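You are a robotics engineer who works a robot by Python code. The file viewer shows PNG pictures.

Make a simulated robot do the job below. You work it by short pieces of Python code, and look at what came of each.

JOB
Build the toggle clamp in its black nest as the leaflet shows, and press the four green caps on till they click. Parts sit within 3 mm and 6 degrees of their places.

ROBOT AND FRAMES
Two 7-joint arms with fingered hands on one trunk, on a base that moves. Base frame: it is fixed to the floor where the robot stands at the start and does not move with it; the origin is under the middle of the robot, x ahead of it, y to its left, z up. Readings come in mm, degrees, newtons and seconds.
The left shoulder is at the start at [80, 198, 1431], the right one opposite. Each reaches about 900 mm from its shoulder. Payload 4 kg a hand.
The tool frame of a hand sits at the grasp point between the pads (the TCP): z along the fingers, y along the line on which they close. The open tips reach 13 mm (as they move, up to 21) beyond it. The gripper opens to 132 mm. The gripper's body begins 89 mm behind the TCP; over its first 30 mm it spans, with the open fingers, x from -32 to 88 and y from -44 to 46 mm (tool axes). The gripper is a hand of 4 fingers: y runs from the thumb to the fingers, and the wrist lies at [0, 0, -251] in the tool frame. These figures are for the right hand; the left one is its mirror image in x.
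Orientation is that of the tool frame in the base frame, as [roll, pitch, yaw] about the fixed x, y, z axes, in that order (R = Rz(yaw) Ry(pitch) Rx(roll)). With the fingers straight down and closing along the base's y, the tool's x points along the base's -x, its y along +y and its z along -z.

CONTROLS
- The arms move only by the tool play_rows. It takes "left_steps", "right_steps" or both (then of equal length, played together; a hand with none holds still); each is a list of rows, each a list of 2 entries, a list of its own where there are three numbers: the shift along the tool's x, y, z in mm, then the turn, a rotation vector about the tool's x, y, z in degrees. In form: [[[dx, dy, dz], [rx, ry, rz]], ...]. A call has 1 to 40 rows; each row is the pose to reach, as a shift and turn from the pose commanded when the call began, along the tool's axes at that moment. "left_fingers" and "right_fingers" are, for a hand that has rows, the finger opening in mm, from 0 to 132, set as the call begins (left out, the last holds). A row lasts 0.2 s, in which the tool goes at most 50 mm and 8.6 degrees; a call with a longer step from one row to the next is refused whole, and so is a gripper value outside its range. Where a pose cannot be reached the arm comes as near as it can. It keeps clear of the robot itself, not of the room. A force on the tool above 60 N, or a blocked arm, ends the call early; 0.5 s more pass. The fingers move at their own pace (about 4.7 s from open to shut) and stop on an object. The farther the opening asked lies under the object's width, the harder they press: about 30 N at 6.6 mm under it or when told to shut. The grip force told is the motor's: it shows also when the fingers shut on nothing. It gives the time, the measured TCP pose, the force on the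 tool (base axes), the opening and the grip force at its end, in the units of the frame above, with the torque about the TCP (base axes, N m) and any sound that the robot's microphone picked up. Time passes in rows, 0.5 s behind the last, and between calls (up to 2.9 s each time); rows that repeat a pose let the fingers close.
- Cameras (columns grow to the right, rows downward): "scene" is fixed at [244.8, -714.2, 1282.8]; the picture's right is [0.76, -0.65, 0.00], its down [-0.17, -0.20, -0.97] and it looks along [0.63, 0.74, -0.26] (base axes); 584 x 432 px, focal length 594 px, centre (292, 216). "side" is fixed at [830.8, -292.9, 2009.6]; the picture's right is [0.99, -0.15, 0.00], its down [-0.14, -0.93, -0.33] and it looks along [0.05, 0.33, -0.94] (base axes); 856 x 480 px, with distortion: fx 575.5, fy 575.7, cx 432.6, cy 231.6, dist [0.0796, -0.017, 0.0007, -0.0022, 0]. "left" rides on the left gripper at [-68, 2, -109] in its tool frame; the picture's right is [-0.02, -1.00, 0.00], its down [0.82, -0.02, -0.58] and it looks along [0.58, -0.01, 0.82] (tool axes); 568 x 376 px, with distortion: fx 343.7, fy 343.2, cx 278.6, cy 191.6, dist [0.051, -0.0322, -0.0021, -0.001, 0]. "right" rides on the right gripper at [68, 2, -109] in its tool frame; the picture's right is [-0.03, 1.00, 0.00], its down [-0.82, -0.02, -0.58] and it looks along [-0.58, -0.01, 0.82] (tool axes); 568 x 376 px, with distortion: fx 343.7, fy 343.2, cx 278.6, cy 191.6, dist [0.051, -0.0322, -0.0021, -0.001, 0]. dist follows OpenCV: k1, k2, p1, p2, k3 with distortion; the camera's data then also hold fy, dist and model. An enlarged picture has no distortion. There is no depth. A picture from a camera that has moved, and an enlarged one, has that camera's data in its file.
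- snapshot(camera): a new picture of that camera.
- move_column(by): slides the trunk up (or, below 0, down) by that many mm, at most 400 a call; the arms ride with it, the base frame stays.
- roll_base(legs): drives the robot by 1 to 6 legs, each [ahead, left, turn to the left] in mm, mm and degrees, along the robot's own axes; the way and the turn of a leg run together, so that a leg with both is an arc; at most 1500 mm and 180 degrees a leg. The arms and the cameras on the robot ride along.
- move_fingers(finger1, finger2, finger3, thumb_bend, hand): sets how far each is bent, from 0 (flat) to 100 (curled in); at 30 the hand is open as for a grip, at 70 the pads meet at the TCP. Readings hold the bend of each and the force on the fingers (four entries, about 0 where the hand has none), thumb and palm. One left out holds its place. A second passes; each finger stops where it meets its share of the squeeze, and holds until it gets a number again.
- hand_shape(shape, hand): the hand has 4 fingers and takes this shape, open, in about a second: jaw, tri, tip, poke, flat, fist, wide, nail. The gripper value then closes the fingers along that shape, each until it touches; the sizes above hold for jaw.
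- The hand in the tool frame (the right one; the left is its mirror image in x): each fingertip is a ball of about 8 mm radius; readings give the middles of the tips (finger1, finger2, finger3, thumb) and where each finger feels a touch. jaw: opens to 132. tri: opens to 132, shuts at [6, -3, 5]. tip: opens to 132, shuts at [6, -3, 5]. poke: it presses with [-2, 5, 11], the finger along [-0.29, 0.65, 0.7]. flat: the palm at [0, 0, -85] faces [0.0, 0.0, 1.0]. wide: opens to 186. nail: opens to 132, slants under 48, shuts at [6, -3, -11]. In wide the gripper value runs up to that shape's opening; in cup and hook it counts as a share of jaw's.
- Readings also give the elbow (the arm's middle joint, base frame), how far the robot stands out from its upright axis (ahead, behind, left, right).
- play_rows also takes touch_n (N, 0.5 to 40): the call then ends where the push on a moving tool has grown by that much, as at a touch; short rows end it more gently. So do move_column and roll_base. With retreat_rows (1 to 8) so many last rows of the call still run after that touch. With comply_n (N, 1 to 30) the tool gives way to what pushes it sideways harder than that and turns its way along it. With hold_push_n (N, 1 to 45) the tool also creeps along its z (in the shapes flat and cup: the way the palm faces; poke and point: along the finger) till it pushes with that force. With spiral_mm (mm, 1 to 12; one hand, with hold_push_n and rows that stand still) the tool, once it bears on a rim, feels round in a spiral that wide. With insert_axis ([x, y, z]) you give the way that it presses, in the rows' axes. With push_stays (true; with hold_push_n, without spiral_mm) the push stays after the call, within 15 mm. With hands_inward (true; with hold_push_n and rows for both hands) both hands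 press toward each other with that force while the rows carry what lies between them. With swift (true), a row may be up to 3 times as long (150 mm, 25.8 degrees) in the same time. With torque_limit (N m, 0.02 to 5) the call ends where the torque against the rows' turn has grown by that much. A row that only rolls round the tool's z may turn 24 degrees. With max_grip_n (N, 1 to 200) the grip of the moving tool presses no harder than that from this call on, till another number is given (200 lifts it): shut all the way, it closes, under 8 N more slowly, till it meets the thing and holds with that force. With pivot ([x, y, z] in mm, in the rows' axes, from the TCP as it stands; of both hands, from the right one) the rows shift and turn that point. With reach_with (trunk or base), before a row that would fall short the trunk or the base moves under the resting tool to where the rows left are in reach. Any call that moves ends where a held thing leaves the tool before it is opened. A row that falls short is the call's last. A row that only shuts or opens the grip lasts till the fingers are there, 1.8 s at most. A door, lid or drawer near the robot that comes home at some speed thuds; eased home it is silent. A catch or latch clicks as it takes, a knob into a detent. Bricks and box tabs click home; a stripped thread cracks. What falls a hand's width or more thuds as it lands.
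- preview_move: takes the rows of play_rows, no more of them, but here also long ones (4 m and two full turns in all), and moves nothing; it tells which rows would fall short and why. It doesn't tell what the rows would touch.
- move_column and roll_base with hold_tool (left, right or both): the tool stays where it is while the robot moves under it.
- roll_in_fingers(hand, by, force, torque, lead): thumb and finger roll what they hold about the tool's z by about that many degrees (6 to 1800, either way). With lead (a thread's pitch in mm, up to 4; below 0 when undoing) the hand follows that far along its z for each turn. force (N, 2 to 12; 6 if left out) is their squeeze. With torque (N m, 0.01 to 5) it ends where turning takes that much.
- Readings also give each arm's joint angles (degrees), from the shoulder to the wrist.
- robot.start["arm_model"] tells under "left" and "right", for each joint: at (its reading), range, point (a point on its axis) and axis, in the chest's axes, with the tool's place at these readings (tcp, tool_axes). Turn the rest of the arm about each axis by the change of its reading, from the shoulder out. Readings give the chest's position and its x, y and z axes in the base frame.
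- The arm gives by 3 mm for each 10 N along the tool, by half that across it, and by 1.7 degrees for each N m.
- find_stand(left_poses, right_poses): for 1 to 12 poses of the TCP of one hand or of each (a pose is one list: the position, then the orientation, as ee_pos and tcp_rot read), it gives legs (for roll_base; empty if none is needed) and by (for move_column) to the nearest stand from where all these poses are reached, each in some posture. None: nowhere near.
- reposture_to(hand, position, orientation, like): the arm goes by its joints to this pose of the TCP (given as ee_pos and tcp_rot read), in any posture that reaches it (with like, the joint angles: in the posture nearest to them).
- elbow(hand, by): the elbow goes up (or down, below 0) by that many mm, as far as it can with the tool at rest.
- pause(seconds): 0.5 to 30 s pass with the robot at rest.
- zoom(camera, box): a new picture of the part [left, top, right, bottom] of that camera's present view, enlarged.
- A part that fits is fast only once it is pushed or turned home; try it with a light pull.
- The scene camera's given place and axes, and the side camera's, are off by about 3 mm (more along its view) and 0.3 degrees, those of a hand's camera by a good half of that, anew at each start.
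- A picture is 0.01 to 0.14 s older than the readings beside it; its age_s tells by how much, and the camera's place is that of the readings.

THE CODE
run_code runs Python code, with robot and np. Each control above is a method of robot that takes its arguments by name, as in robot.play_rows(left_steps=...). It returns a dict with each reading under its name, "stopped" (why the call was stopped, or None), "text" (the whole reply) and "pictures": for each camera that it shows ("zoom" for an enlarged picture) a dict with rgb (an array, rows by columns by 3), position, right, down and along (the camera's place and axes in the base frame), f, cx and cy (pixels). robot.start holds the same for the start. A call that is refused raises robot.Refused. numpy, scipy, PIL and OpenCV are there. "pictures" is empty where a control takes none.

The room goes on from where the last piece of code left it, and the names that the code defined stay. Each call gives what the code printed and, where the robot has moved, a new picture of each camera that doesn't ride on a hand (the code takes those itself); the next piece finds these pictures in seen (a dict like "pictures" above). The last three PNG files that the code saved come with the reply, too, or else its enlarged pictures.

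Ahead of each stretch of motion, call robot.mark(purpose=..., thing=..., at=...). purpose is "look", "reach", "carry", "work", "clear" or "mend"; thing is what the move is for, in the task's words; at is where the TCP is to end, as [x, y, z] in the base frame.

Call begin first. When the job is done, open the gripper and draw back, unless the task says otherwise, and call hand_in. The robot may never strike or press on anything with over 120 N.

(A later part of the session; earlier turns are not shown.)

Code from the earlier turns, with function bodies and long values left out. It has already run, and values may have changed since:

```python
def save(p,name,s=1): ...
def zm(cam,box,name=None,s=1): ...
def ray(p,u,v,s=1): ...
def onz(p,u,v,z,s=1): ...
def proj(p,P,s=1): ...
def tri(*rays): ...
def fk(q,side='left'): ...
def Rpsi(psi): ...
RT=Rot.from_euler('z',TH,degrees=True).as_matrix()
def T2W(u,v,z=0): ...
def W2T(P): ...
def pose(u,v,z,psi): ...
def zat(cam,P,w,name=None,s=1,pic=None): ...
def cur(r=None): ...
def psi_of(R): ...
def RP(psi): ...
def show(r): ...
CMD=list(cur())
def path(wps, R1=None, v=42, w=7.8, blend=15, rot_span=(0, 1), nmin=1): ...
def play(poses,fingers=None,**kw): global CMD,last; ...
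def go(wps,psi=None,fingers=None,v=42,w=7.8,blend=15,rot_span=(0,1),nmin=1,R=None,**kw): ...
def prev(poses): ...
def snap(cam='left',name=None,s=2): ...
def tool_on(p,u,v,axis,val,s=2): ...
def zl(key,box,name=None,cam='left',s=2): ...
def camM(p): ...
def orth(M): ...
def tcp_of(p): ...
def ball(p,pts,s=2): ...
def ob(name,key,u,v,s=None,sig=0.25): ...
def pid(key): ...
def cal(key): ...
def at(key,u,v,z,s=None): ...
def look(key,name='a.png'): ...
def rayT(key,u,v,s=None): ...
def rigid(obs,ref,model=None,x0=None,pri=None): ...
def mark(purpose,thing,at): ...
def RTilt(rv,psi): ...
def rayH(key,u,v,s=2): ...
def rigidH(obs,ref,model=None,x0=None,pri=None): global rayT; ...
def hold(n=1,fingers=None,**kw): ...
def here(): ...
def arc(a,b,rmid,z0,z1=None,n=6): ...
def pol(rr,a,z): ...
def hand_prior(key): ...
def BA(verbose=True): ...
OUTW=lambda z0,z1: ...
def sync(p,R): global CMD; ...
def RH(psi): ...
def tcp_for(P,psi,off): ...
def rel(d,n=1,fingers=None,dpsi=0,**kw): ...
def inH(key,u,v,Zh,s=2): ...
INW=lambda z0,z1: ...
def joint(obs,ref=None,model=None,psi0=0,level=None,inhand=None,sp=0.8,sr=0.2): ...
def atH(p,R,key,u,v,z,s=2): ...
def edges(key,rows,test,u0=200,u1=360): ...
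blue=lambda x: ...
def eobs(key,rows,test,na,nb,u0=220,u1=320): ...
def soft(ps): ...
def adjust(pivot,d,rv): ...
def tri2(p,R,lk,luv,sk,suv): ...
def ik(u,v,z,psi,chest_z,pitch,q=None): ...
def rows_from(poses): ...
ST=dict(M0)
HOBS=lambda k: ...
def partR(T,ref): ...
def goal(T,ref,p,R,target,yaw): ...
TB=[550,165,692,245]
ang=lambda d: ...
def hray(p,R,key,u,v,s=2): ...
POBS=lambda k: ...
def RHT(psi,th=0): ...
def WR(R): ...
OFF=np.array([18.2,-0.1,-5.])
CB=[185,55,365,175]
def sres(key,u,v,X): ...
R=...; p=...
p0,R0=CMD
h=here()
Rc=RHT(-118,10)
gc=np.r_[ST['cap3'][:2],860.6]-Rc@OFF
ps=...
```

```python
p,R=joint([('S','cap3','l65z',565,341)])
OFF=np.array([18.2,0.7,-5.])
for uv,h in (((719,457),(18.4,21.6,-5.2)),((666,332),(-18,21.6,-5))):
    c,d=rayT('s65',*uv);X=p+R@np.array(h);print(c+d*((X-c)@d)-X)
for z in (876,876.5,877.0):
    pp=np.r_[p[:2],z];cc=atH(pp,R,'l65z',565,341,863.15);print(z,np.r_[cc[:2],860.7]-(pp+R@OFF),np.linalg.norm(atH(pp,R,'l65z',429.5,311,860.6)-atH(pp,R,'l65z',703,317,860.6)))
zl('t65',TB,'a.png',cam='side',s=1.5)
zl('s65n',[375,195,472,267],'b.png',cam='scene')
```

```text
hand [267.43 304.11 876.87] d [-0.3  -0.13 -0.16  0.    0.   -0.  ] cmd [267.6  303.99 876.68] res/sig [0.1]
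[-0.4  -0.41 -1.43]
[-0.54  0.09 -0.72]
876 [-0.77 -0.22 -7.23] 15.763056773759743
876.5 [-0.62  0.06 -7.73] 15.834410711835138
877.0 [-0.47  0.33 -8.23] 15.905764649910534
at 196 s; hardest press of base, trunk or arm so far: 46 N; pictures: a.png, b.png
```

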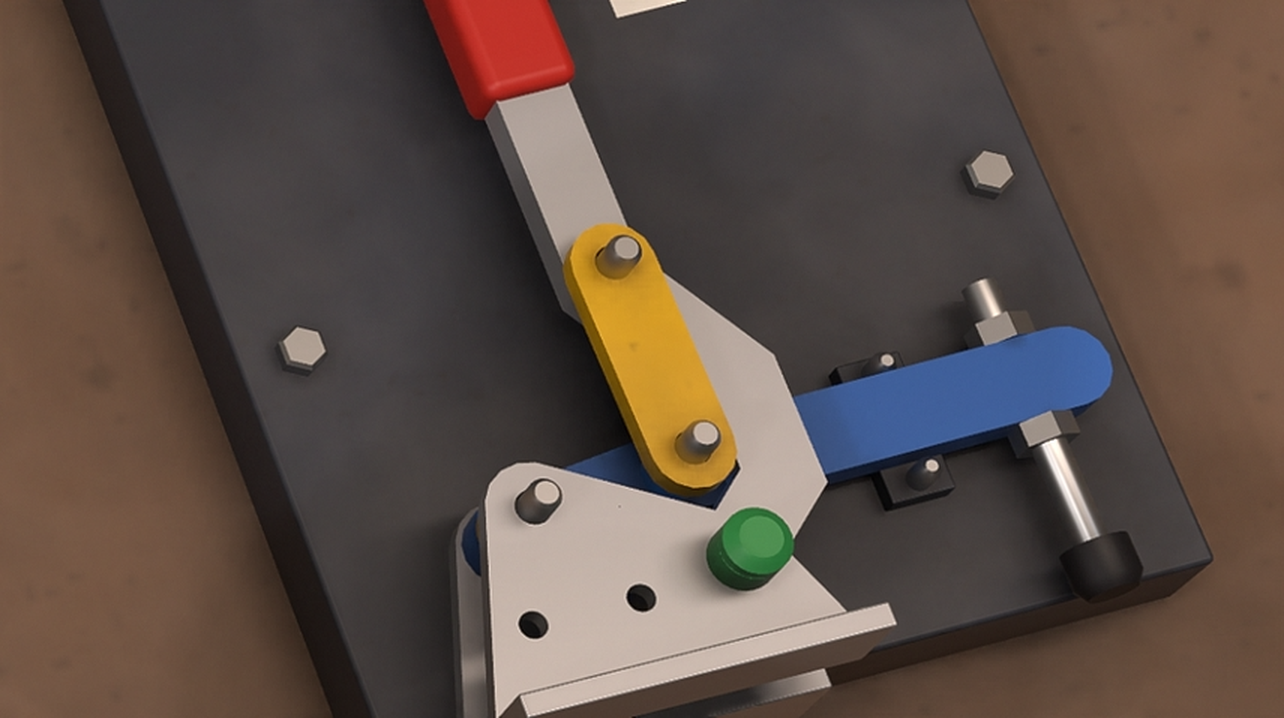

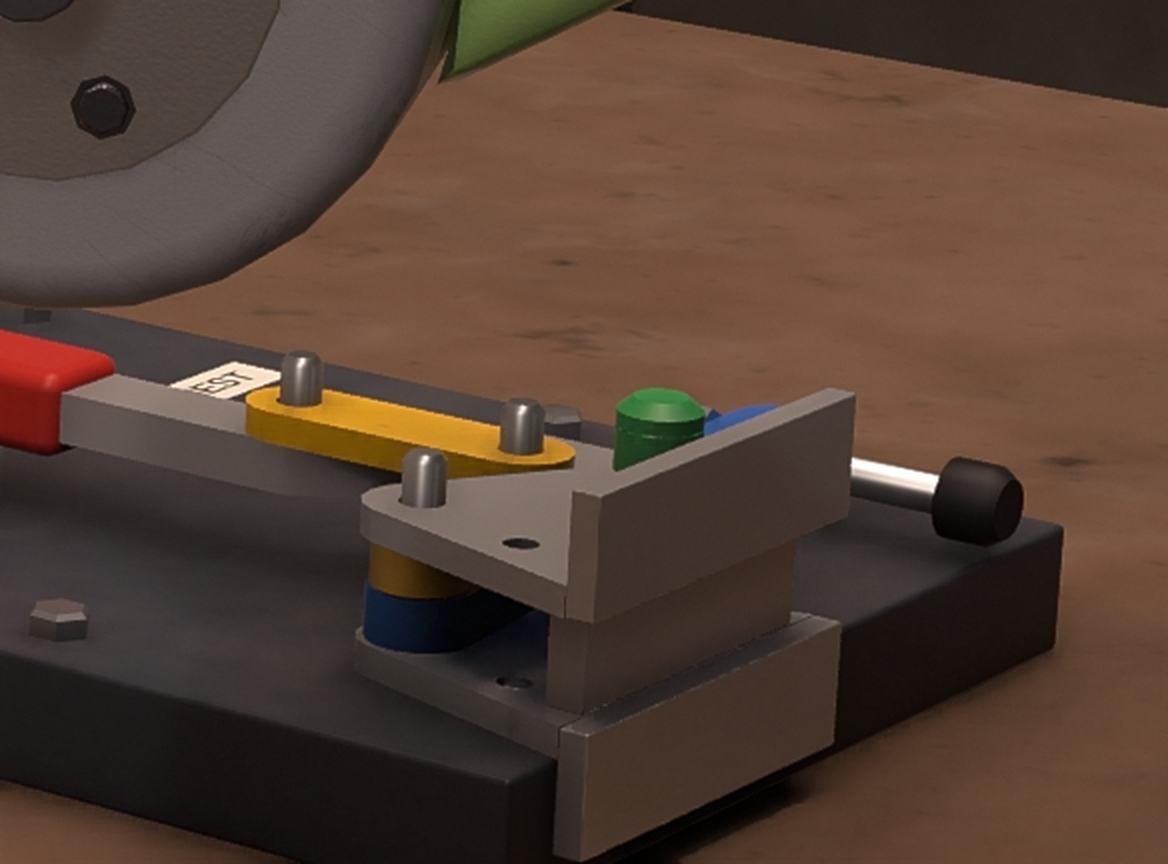

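```python
def tri2k(a,b):
    A=np.zeros((3,3));B=np.zeros(3)
    for o in (a,b):
        c,d=rayT(*o);M=np.eye(3)-np.outer(d,d);A+=M;B+=M@c
    return np.linalg.solve(A,B)
dB=tri2k(('t65',761,535),('s65n',660,397))-tri2k(('t58',750,548),('s60',657,434));print(dB)
ST['capB']=ST['B']+dB
for k,a,b in (('ph1',(644,596),(641,597.5)),('ph2',(537,623),(533.5,624.5))): ST[k]=ST[k]+at('t65',*b,895.7)-at('t58',*a,895.7)
p0,R0=CMD
r=play([(p0+RT@np.array(d),R0) for d in [(-0.4,0.0,-3.5),(-0.6,0.05,-6.7),(-0.6,0.05,-7.7)]])
r=hold(3,0,max_grip_n=7)
look('l66','a.png')
zl('l66z',CB,'c.png')
```

```text
[0.53 0.36 6.89]
t 197.1 T [266.06 303.63 868.9 ] psi -118.10 tilt [4.6  8.82] F [-0.35  0.44  0.2 ] M [-0.01  0.   -0.02] gap 28.2 grip 0.1 stop None
  tips [[-19.0, 21.6, 4.4], [18.6, 22.2, 5.2], [17.7, -22.6, 5.3], [-17.0, -21.2, 5.1]] ff [0.0, 0.0, 0.0, 0.1, 0.1, 0.1] q [67.3, -25.2, 72.1, 55.0, 47.3, -117.6, -101.1]
   ["left joints allow a turn about the tool's z of: [80.0, -280.0]", 'hardest press of base, trunk or arm so far: 46 N', 'stops so far: 1']
  cmd [267.   304.04 868.98] -118.00
t 199.6 T [265.97 303.74 868.8 ] psi -118.10 tilt [4.6  8.82] F [-0.02 -0.2  -0.5 ] M [ 0.02 -0.   -0.02] gap 8.9 grip 7.3 stop None
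  tips [[-17.2, 13.4, 3.1], [17.7, 5.1, 5.0], [18.4, -5.5, 5.1], [-17.8, -14.5, 4.2]] ff [5.0, 0.0, 0.0, 0.0, 5.0, 0.0] q [67.3, -25.1, 72.1, 55.0, 47.3, -117.5, -101.1]
   ['left_mean force: [0.05, -0.04, -0.09]', 'left_touch: [[-17.5, 6.7, 4.4], -, -, [-18.1, -8.8, 3.5]]', 'right_mean force: [-0.08, 0.04, -0.05]', "left joints allow a turn about the tool's z of: [80.0, -280.0]", 'hardest press of base, trunk or arm so far: 46 N', 'stops so far: 1']
  cmd [267.   304.04 868.98] -118.00
tcp [265.29 303.62 868.48] psi -117.95 tilt [4.51 8.79] cmd [267.   304.04 868.98]
at 200 s; hardest press of base, trunk or arm so far: 46 N; pictures: scene, side, a.png, c.png
```

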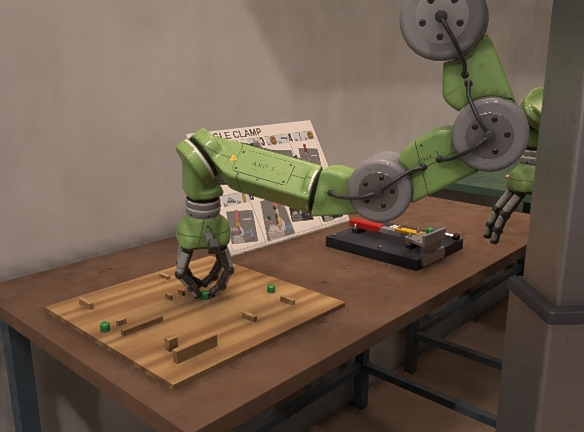

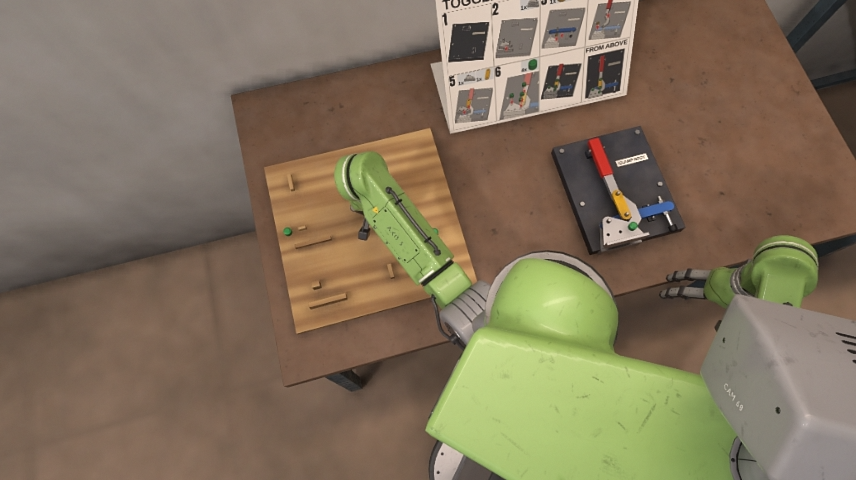

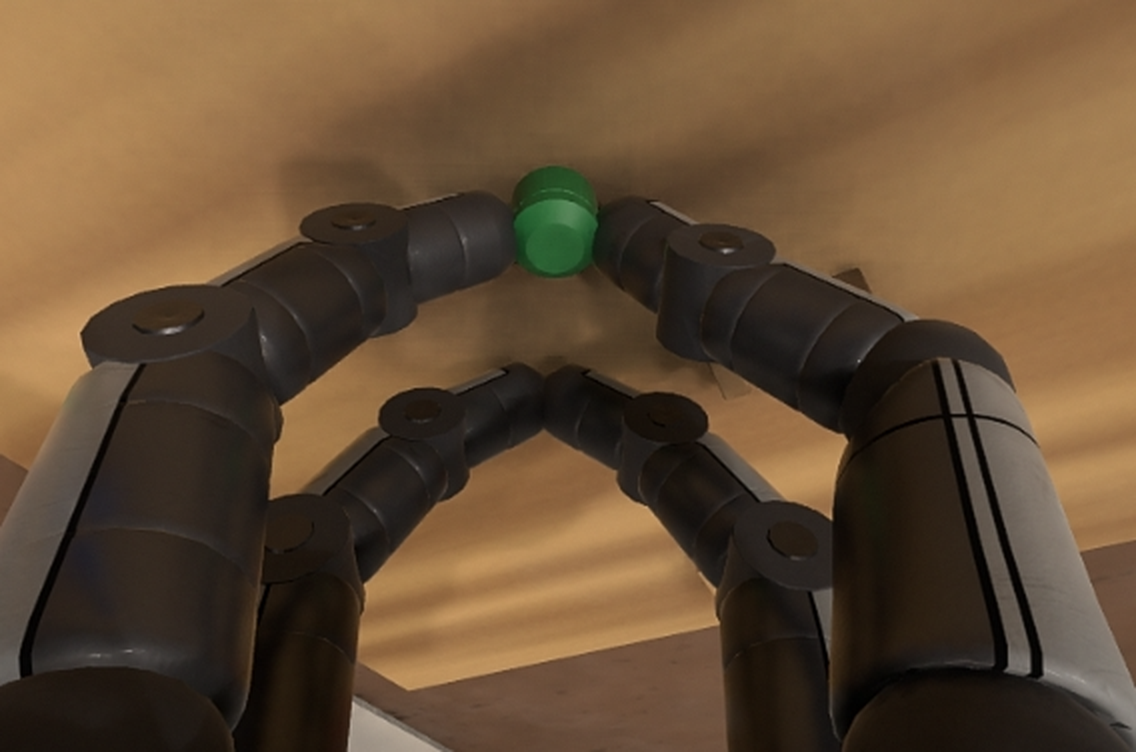

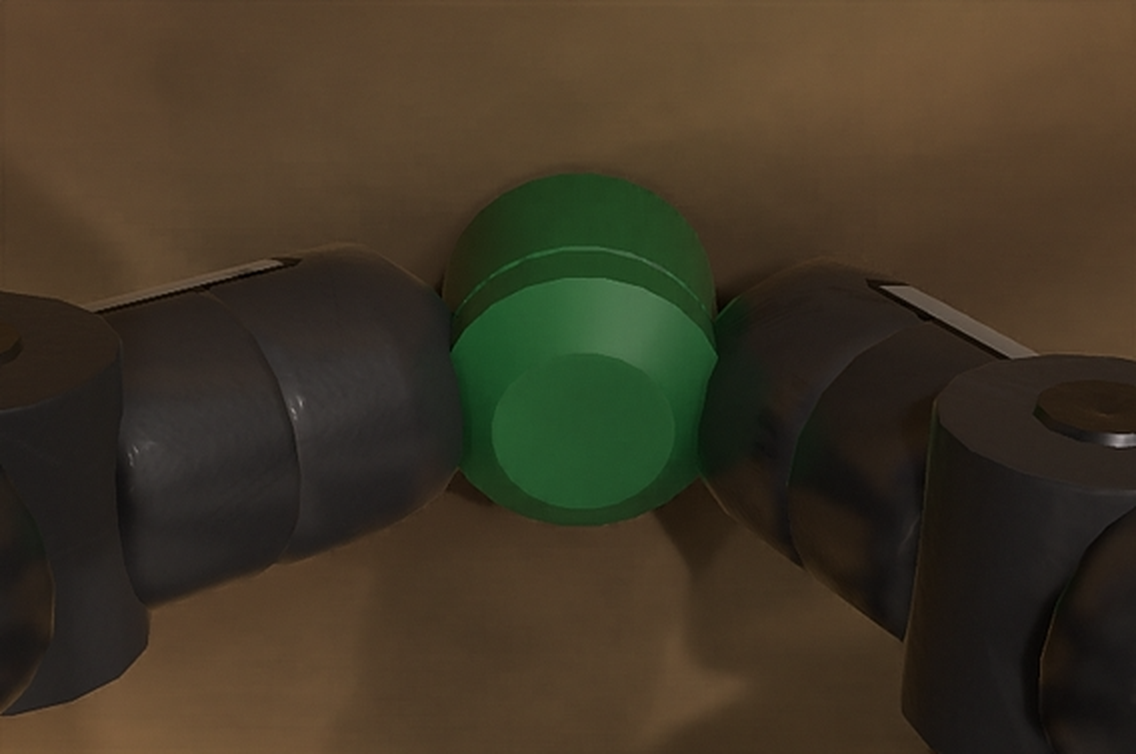

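```python
def capin(key,top,edge,z=None):
    p,R=hand_prior(key)
    if z: p[2]=z
    t=atH(p,R,key+'z',*top,863.15);e=atH(p,R,key+'z',*edge,848.5)
    x=R[:,0].copy();x[2]=0;x/=np.linalg.norm(x)
    b=e-7.55*x
    print('top',t,'bot',b,'inhand',R.T@(t-p),R.T@(b-p));return p,R,R.T@(t-p),R.T@(b-p)
p,R,capH,botH=capin('l66',(584,430),(578,173),868.7)
sync(p,R);h=here()
Rn=RHT(-90,10);gC=ST['C']-Rn@botH;print(gC)
mark('carry','green cap',gC-[0,0,8])
ps=soft(path([h+[0,2,40],pol(445,96,932),pol(450,78,946),pol(450,58,950),pol(445,45,950),gC+[0,2.5,22],gC+[0,2.5,5.5]],WR(Rn),v=38,rot_span=(0.1,0.85)))
r=play(ps,max_grip_n=9)
look('l67','a.png')
zl('s67',[375,195,472,267],'b.png',cam='scene')
zl('l67z',CB,'c.png')
```

```text
top [256.93 289.52 863.15] bot [257.47 289.33 848.5 ] inhand [17.3  -1.03 -2.6 ] [ 19.75  -0.43 -17.04]
[749.39 161.9  925.51]
t 204.6 T [750.4  163.84 934.6 ] psi -90.10 tilt [0.22 9.75] F [ 0.06 -0.31 -0.1 ] M [ 0.01 -0.02  0.02] gap 9.2 grip 8.6 stop None
  tips [[-17.2, 13.4, 3.1], [17.7, 5.1, 5.0], [18.4, -5.5, 5.1], [-18.4, -13.6, 4.5]] ff [7.1, 0.1, 0.0, 0.0, 7.1, 0.0] q [-15.9, -25.0, 93.7, 34.0, 32.6, -120.3, 8.8]
   ['left_touch: [[-17.6, 6.9, 3.9], -, -, [-18.0, -8.1, 4.4]]', "left joints allow a turn about the tool's z of: [210.0, -160.0]", 'hardest press of base, trunk or arm so far: 46 N', 'stops so far: 1']
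  cmd [749.39 164.4  931.01] -90.00
tcp [750.29 165.05 934.1 ] psi -90.13 tilt [0.16 9.77] cmd [749.39 164.4  931.01]
at 205 s; hardest press of base, trunk or arm so far: 46 N; pictures: scene, side, a.png, b.png, c.png
```

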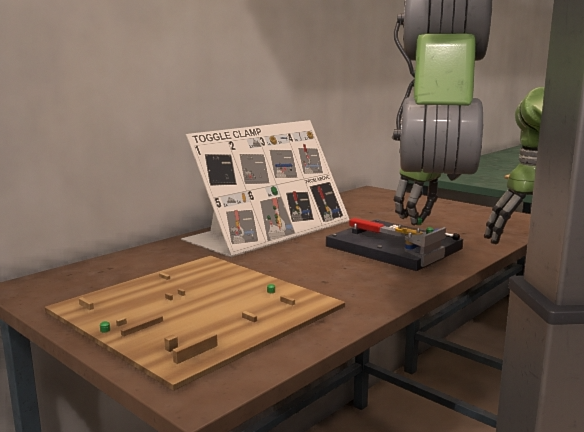

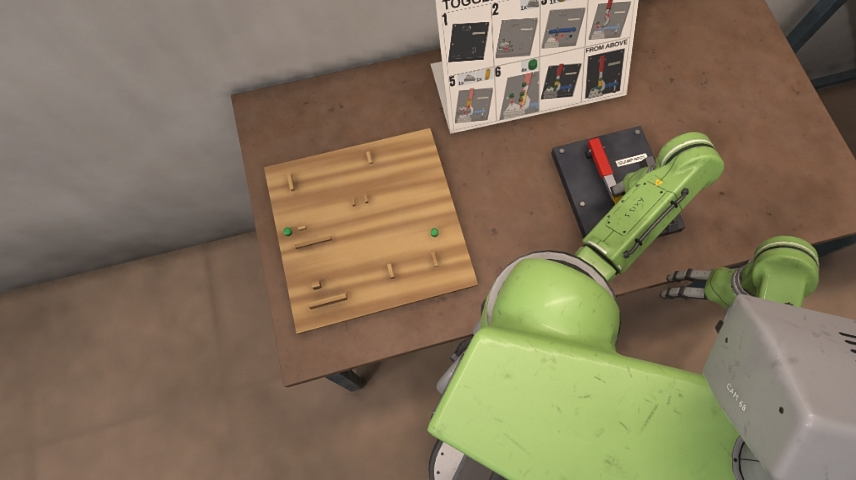

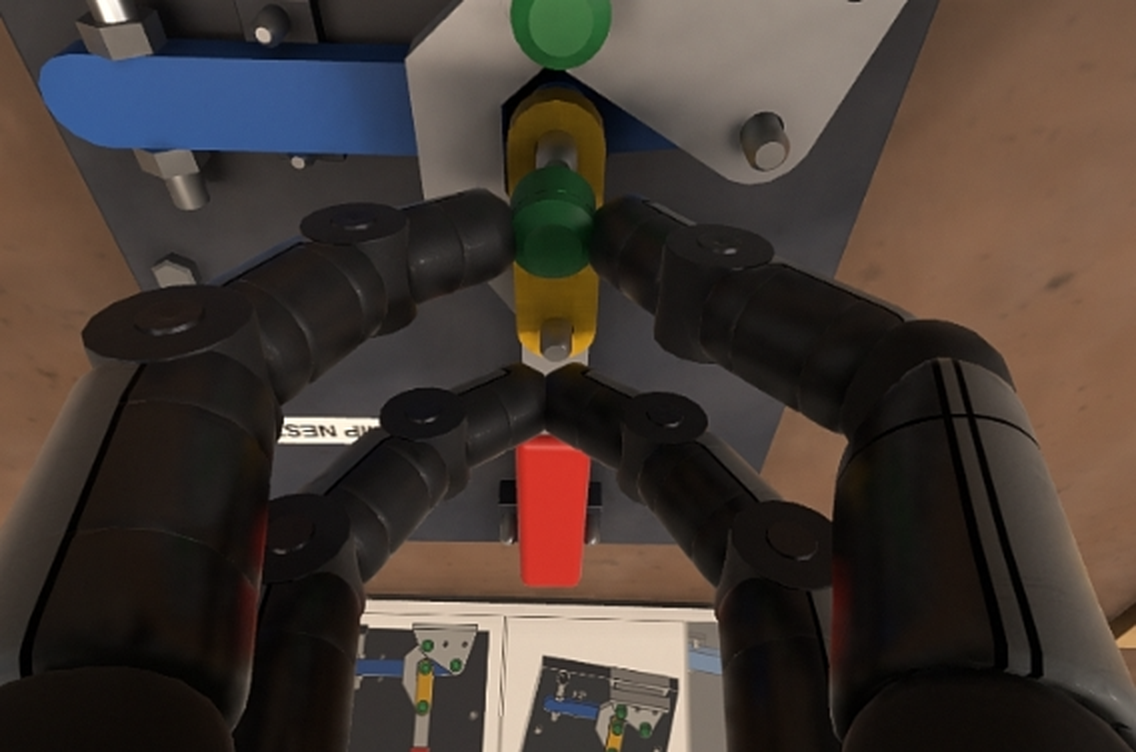

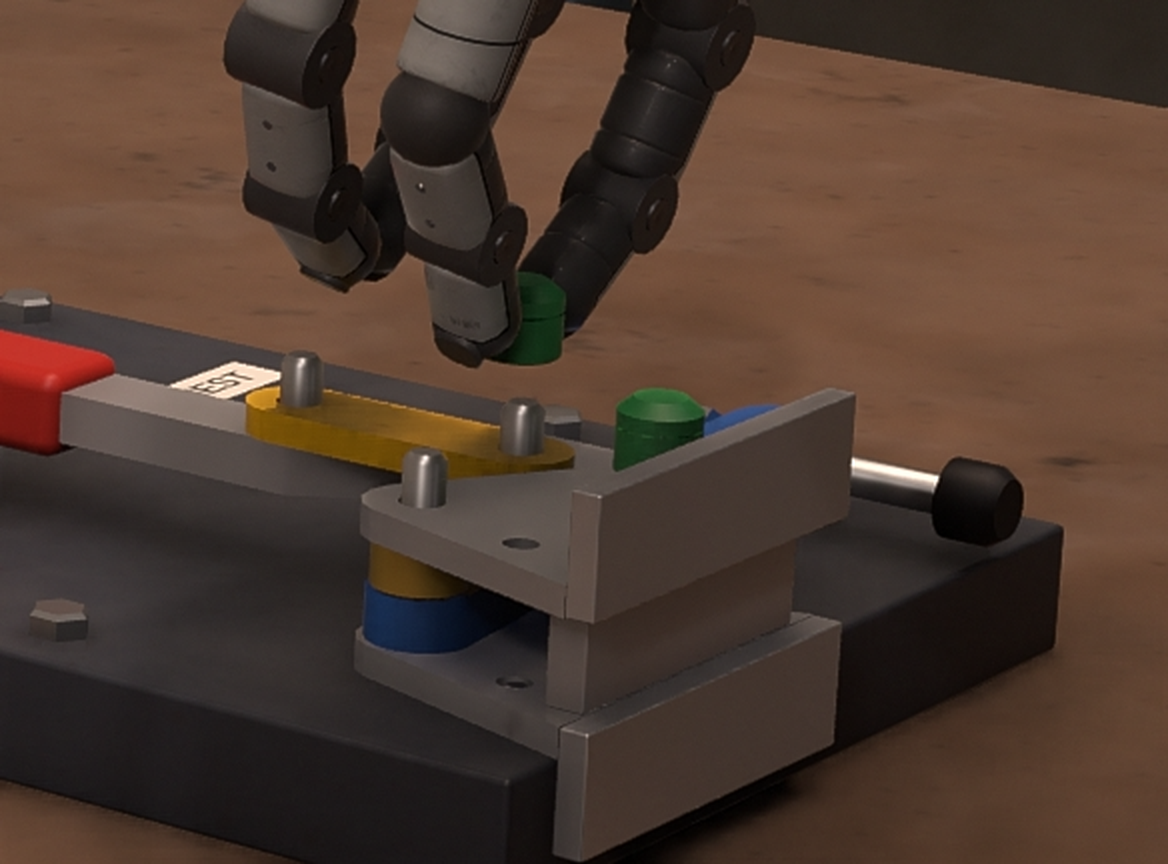

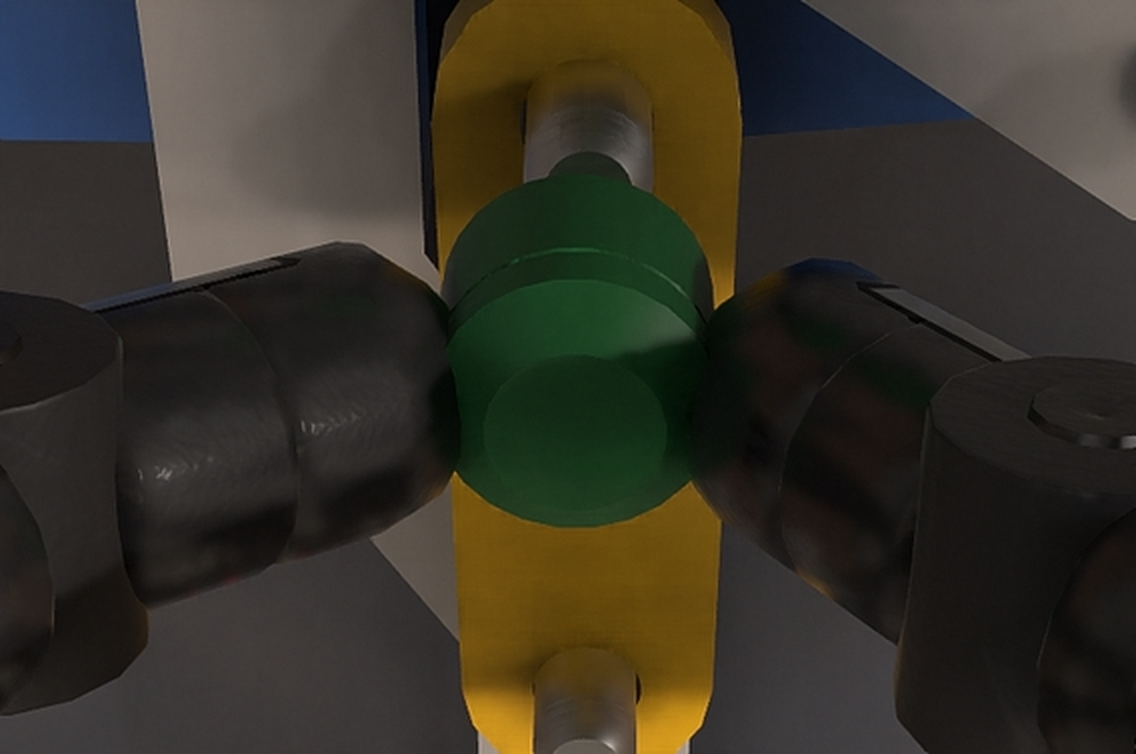

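```python
p,R=joint([('S','D','l67',556,352),('S','A','l67',770,156),('S','na2','l67',262,35),('S','na1','l67',297,163),('S','C','l67z',588.5,191)])
def capnow(key,top,edge,capH,botH,R):
    t=inH(key+'z',*top,capH[2]);x=R[:,0].copy();x[2]=0;x/=np.linalg.norm(x);xh=R.T@x
    e=inH(key+'z',*edge,(botH+7.55*xh)[2]);return t,e-7.55*xh
tH,bH=capnow('l67',(576,432),(578,174),capH,botH,R)
print('bot',p+R@bH-ST['C'],'top',p+R@tH-ST['C'])
print(sres('s67',564,335,p+R@bH),sres('s67',522,402,ST['C']))
c,d=rayT('s67',522,365);X=p+R@bH-8*np.r_[d[:2]/np.linalg.norm(d[:2]),0];print(c+d*((X-c)@d)-X)
print(atH(p,R,'l67',560,29,912.2)-ST['B'])
```

```text
hand [750.08 164.4  933.12] d [-0.27 -0.04 -1.23  0.06  0.22 -0.06] cmd [749.39 164.4  931.01] res/sig [1.2, 1.3, 0.6, 0.7, 0.8]
bot [0.62 2.51 7.66] top [ 0.47  2.51 22.32]
(8.725161334871789, array([ 0.5 , -0.87,  0.  ])) (-0.037293130185915076, array([ 0.51, -0.86,  0.  ]))
[ 0.99 -1.08  1.09]
[-0.07  0.65  6.9 ]
at 205 s; hardest press of base, trunk or arm so far: 46 N; pictures: none, as the robot has not moved
```

```python
p0,R0=CMD
ds=[(-0.45,-1.6,-2),(-0.65,-2.4,-4.6)]+[(-0.65,-2.4,z) for z in (-7,-9.3,-11.6,-14,-16.4)]
r=play([(p0+RT@np.array(d),R0) for d in ds],touch_n=2.5)
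look('l68','a.png')
zl('s68',[375,195,472,267],'b.png',cam='scene')
zl('l68z',CB,'c.png')
```

```text
t 206.4 T [749.01 163.09 918.  ] psi -90.10 tilt [0.22 9.75] F [-0.4   1.76 -0.6 ] M [0.   0.02 0.02] gap 9.2 grip 9.5 stop None
  tips [[-17.2, 13.4, 3.1], [17.7, 5.1, 5.0], [18.4, -5.5, 5.1], [-18.4, -13.6, 4.5]] ff [7.1, 0.1, 0.0, 0.0, 7.1, 0.0] q [-16.2, -25.5, 91.8, 34.6, 31.1, -117.7, 7.9]
   ['left_touch: [[-17.5, 6.9, 4.6], -, -, [-18.0, -8.4, 3.9]]', "left joints allow a turn about the tool's z of: [210.0, -160.0]", 'hardest press of base, trunk or arm so far: 46 N', 'stops so far: 1']
  cmd [748.74 162.   914.61] -90.00
tcp [750.72 162.32 916.72] psi -90.12 tilt [0.24 9.78] cmd [748.74 162.   914.61]
at 206 s; hardest press of base, trunk or arm so far: 46 N; pictures: scene, side, a.png, b.png, c.png
```

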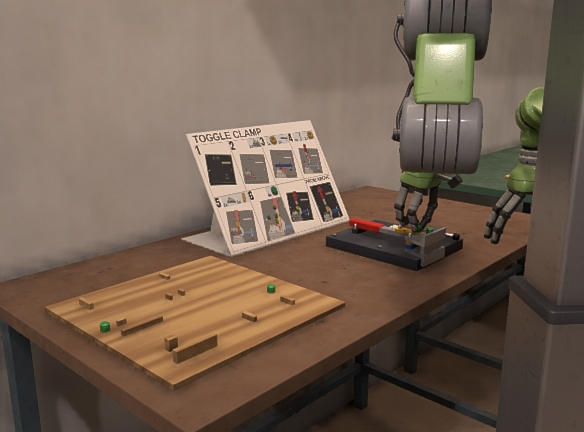

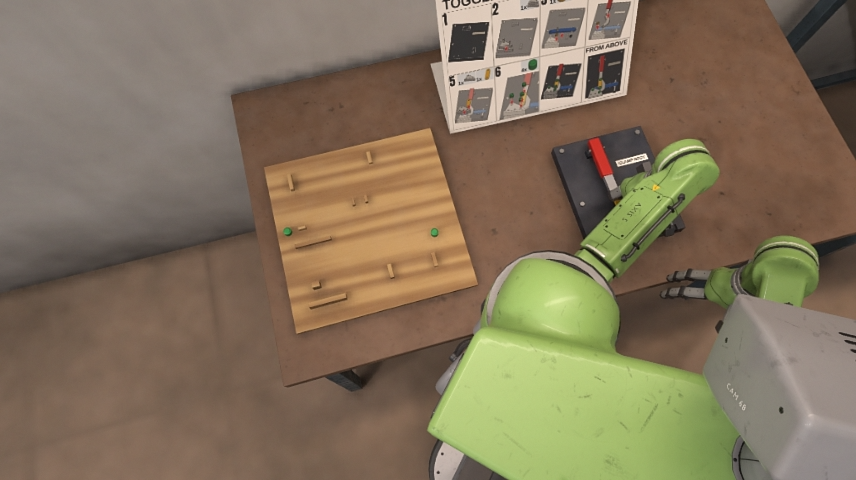

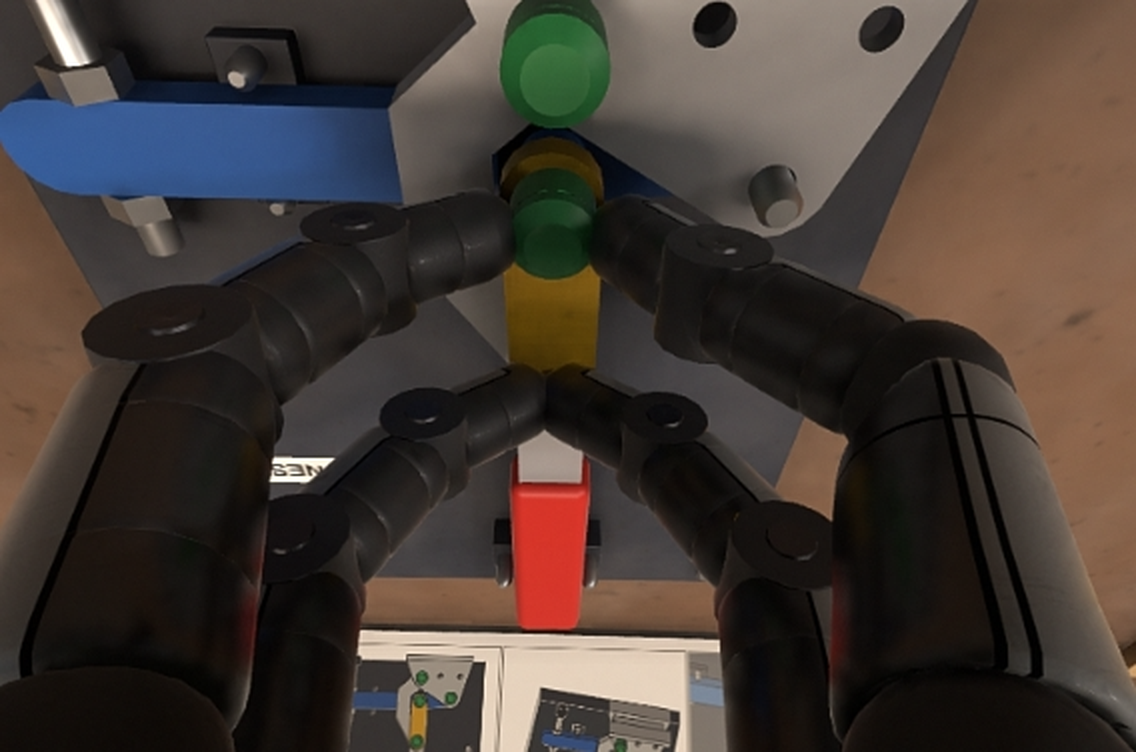

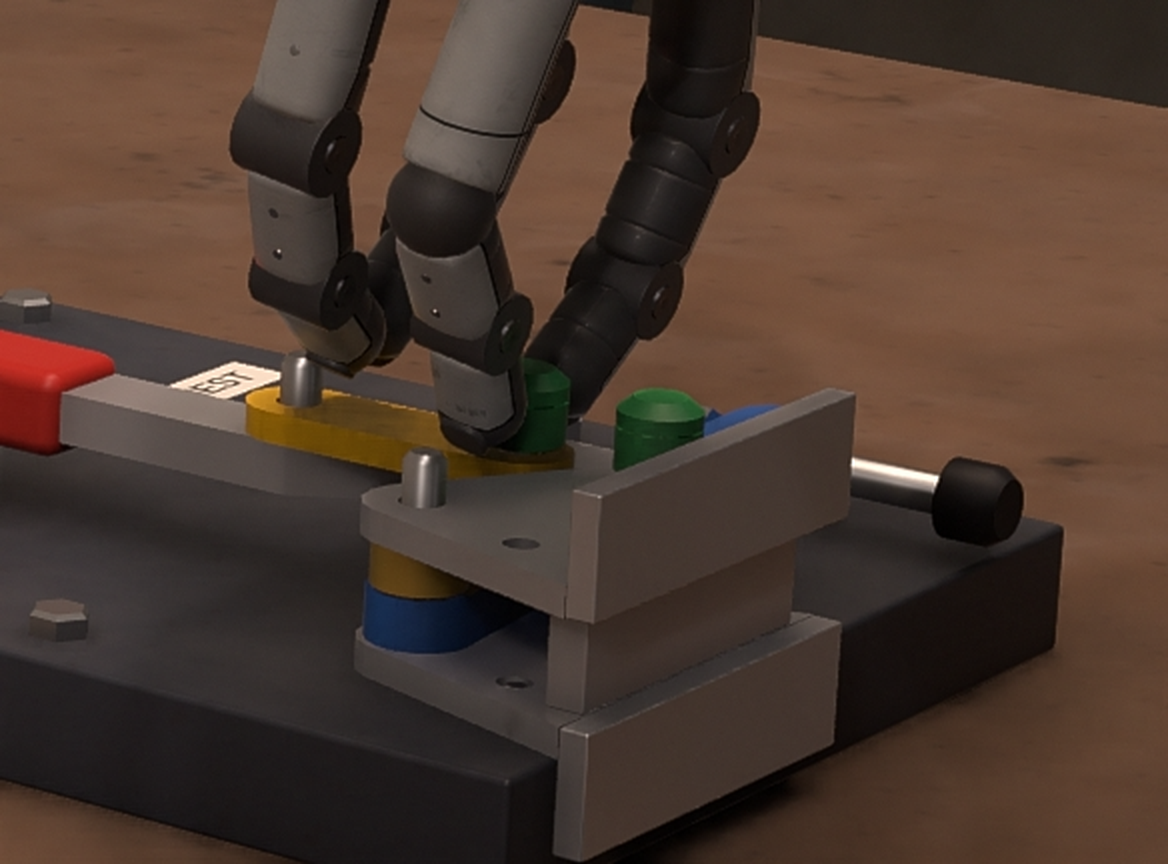

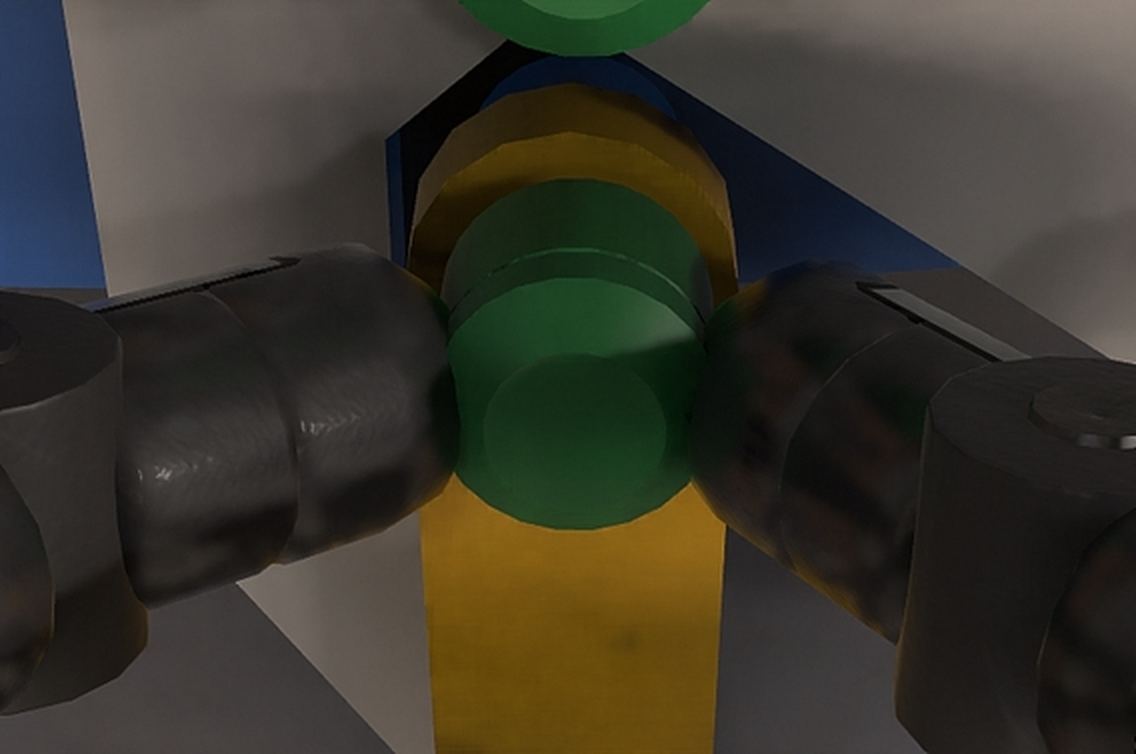

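```python
def press(d=(0,0,0),F=26,n=7):
    p0,R0=CMD
    ax=[float(x) for x in R0.T@np.array([0,0,-1.])]
    return play([(p0+RT@np.array(d,float),R0)]*n,hold_push_n=F,insert_axis=ax,max_grip_n=22)
mark('work','green cap',gC-[0,0,10])
r=press((0,0.3,-0.5))
look('l69','a.png')
zl('s69',[375,195,472,267],'b.png',cam='scene')
zl('l69z',CB,'c.png')
```

```text
t 208.0 T [751.37 162.62 909.3 ] psi -90.20 tilt [0.63 9.65] F [-1.94 -0.28 25.9 ] M [-0.4   0.1  -0.02] gap 10.1 grip 22.3 stop None
  tips [[-18.4, 10.6, 1.5], [17.1, 5.1, 4.5], [18.1, -3.7, 5.4], [-18.4, -13.6, 4.5]] ff [28.4, 0.1, 0.1, 0.0, 30.6, 0.0] q [-15.8, -24.4, 89.9, 34.4, 30.6, -115.7, 6.6]
   ['left_mean force: [-0.65, -0.2, 19.17]', 'left_touch: [[-18.3, 7.1, 3.8], -, -, [-18.0, -9.7, 4.8]]', 'right_mean force: [-0.05, 0.0, -0.18]', "left joints allow a turn about the tool's z of: [190.0, -160.0]", 'heard: snap', 'hardest press of base, trunk or arm so far: 46 N', 'stops so far: 1']
  cmd [751.37 162.62 909.3 ] -90.20
tcp [751.69 163.13 909.96] psi -90.15 tilt [0.62 9.74] cmd [751.37 162.62 909.3 ]
at 208 s; hardest press of base, trunk or arm so far: 46 N; pictures: scene, side, a.png, b.png, c.png
```

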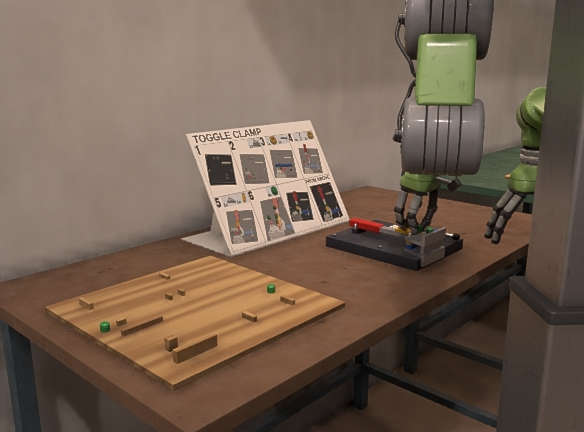

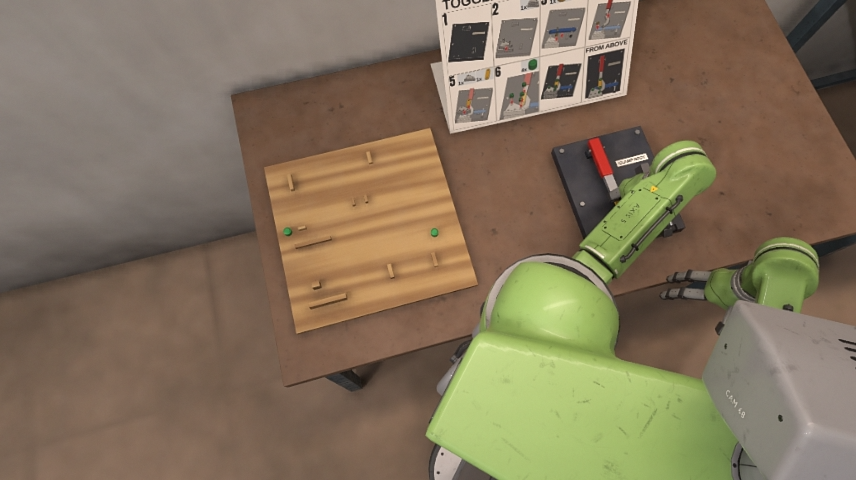

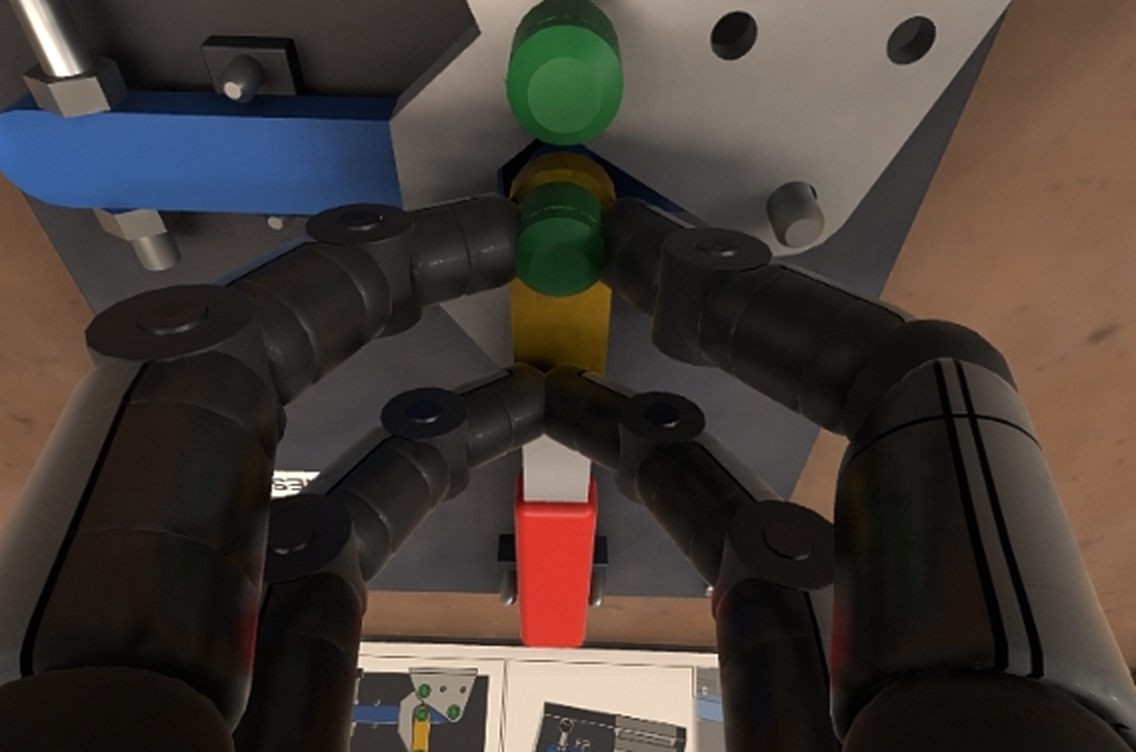

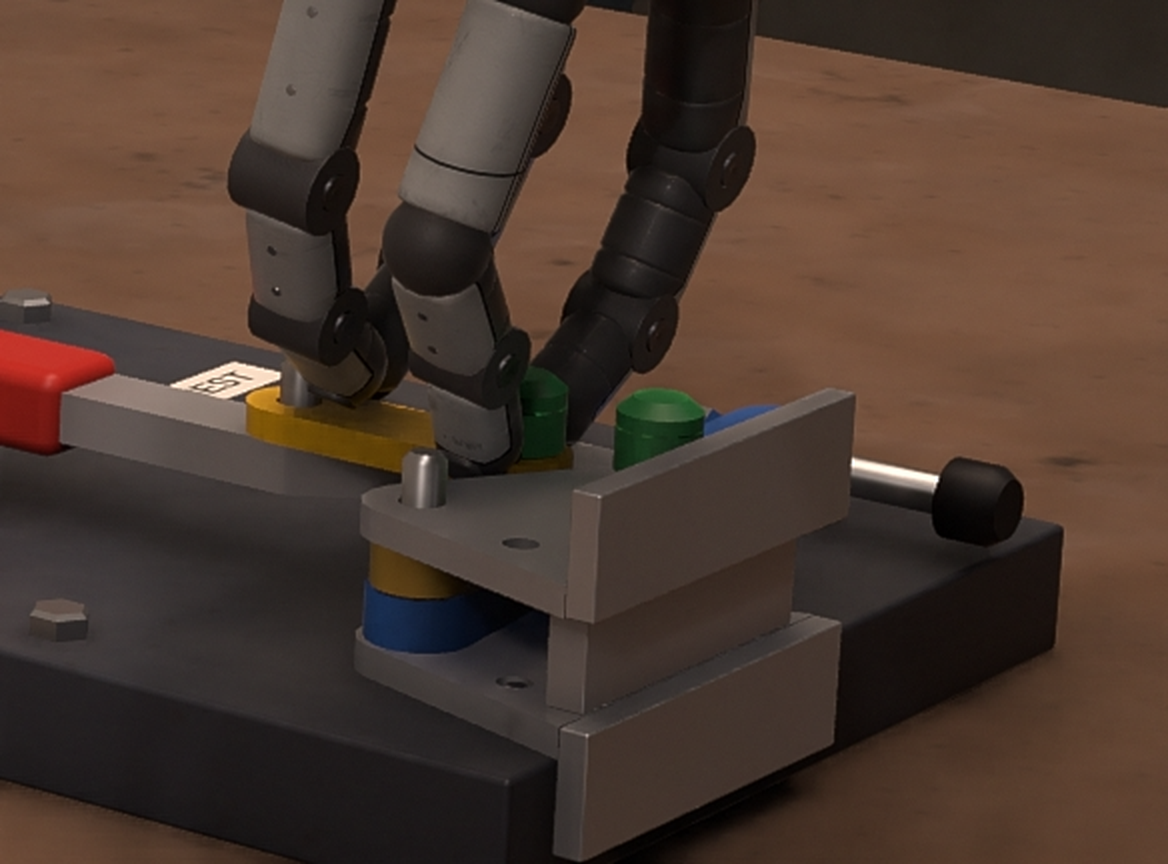

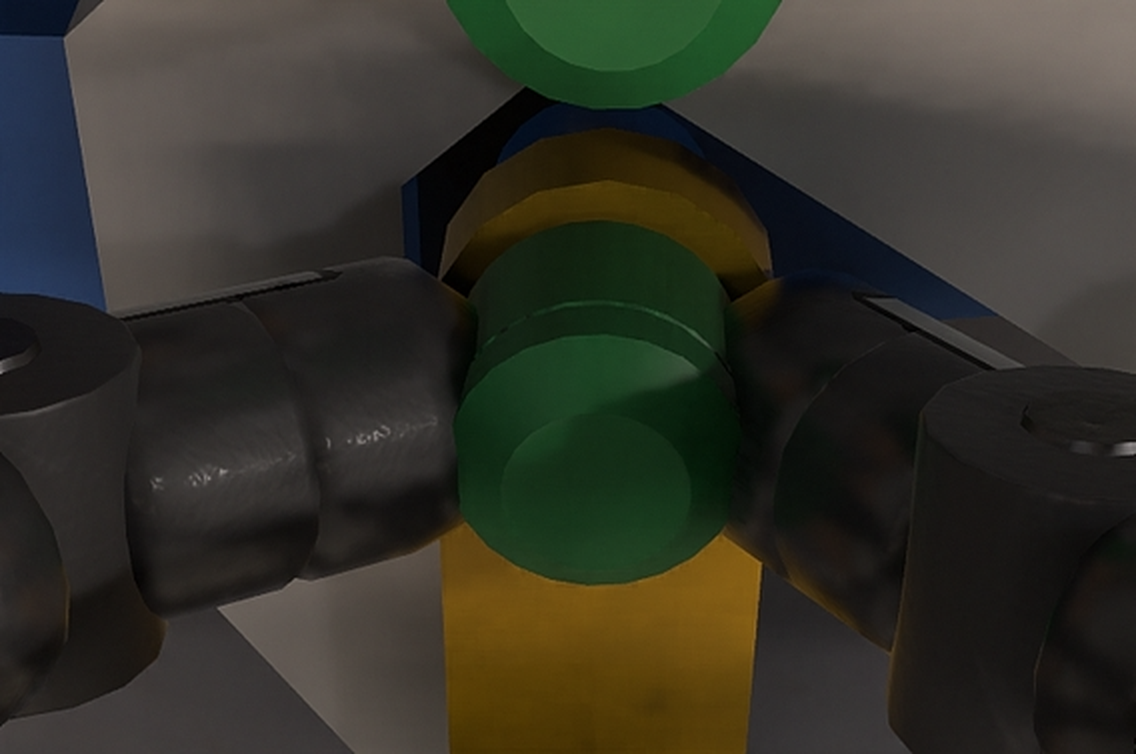

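```python
def pullcheck(up):
    p0,R0=CMD
    r=play([(p0+np.array([0,0,up*a]),R0) for a in (0.4,0.8,1)],max_grip_n=7)
    f=max(0,r['left_contact_force'][2])
    r=rel([0,0,4+0.6*f],4,touch_n=float(3+f));return r
r=pullcheck(14.5)
look('l70','a.png')
zl('s70',[375,195,472,267],'b.png',cam='scene')
```

```text
t 209.1 T [750.42 162.22 913.1 ] psi -90.20 tilt [0.23 9.65] F [0.72 1.02 2.3 ] M [-0.05 -0.    0.03] gap 8.6 grip 7.7 stop None
  tips [[-17.8, 12.4, 3.6], [18.1, 6.0, 5.2], [18.1, -5.4, 5.4], [-18.4, -13.6, 4.5]] ff [7.9, 0.0, 0.0, 0.0, 7.0, 0.0] q [-16.1, -25.2, 91.0, 34.5, 30.8, -116.7, 7.3]
   ['left_touch: [[-18.6, 7.3, 2.9], -, -, [-17.7, -9.6, 4.4]]', "left joints allow a turn about the tool's z of: [190.0, -160.0]", 'hardest press of base, trunk or arm so far: 46 N', 'stops so far: 1']
  cmd [751.37 162.62 923.8 ] -90.20
t 210.2 T [748.47 162.75 914.4 ] psi -90.20 tilt [0.23 9.75] F [ 2.33  0.13 -3.7 ] M [ 0.07 -0.05  0.05] gap 7.8 grip 7.6 stop None
  tips [[-17.4, 13.5, 3.7], [18.1, 6.0, 5.2], [18.1, -5.4, 5.4], [-18.5, -13.5, 5.0]] ff [5.9, 0.0, 0.0, 0.0, 4.3, 0.0] q [-16.2, -25.7, 91.6, 34.7, 30.9, -117.2, 7.6]
   ['left_touch: [[-18.2, 6.8, 3.9], -, -, [-18.4, -7.7, 4.1]]', "left joints allow a turn about the tool's z of: [210.0, -160.0]", 'hardest press of base, trunk or arm so far: 46 N', 'stops so far: 1']
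  cmd [751.37 162.62 929.18] -90.20
tcp [748.43 163.05 914.36] psi -90.00 tilt [0.02 9.74] cmd [751.37 162.62 929.18]
at 210 s; hardest press of base, trunk or arm so far: 46 N; pictures: scene, side, a.png, b.png
```

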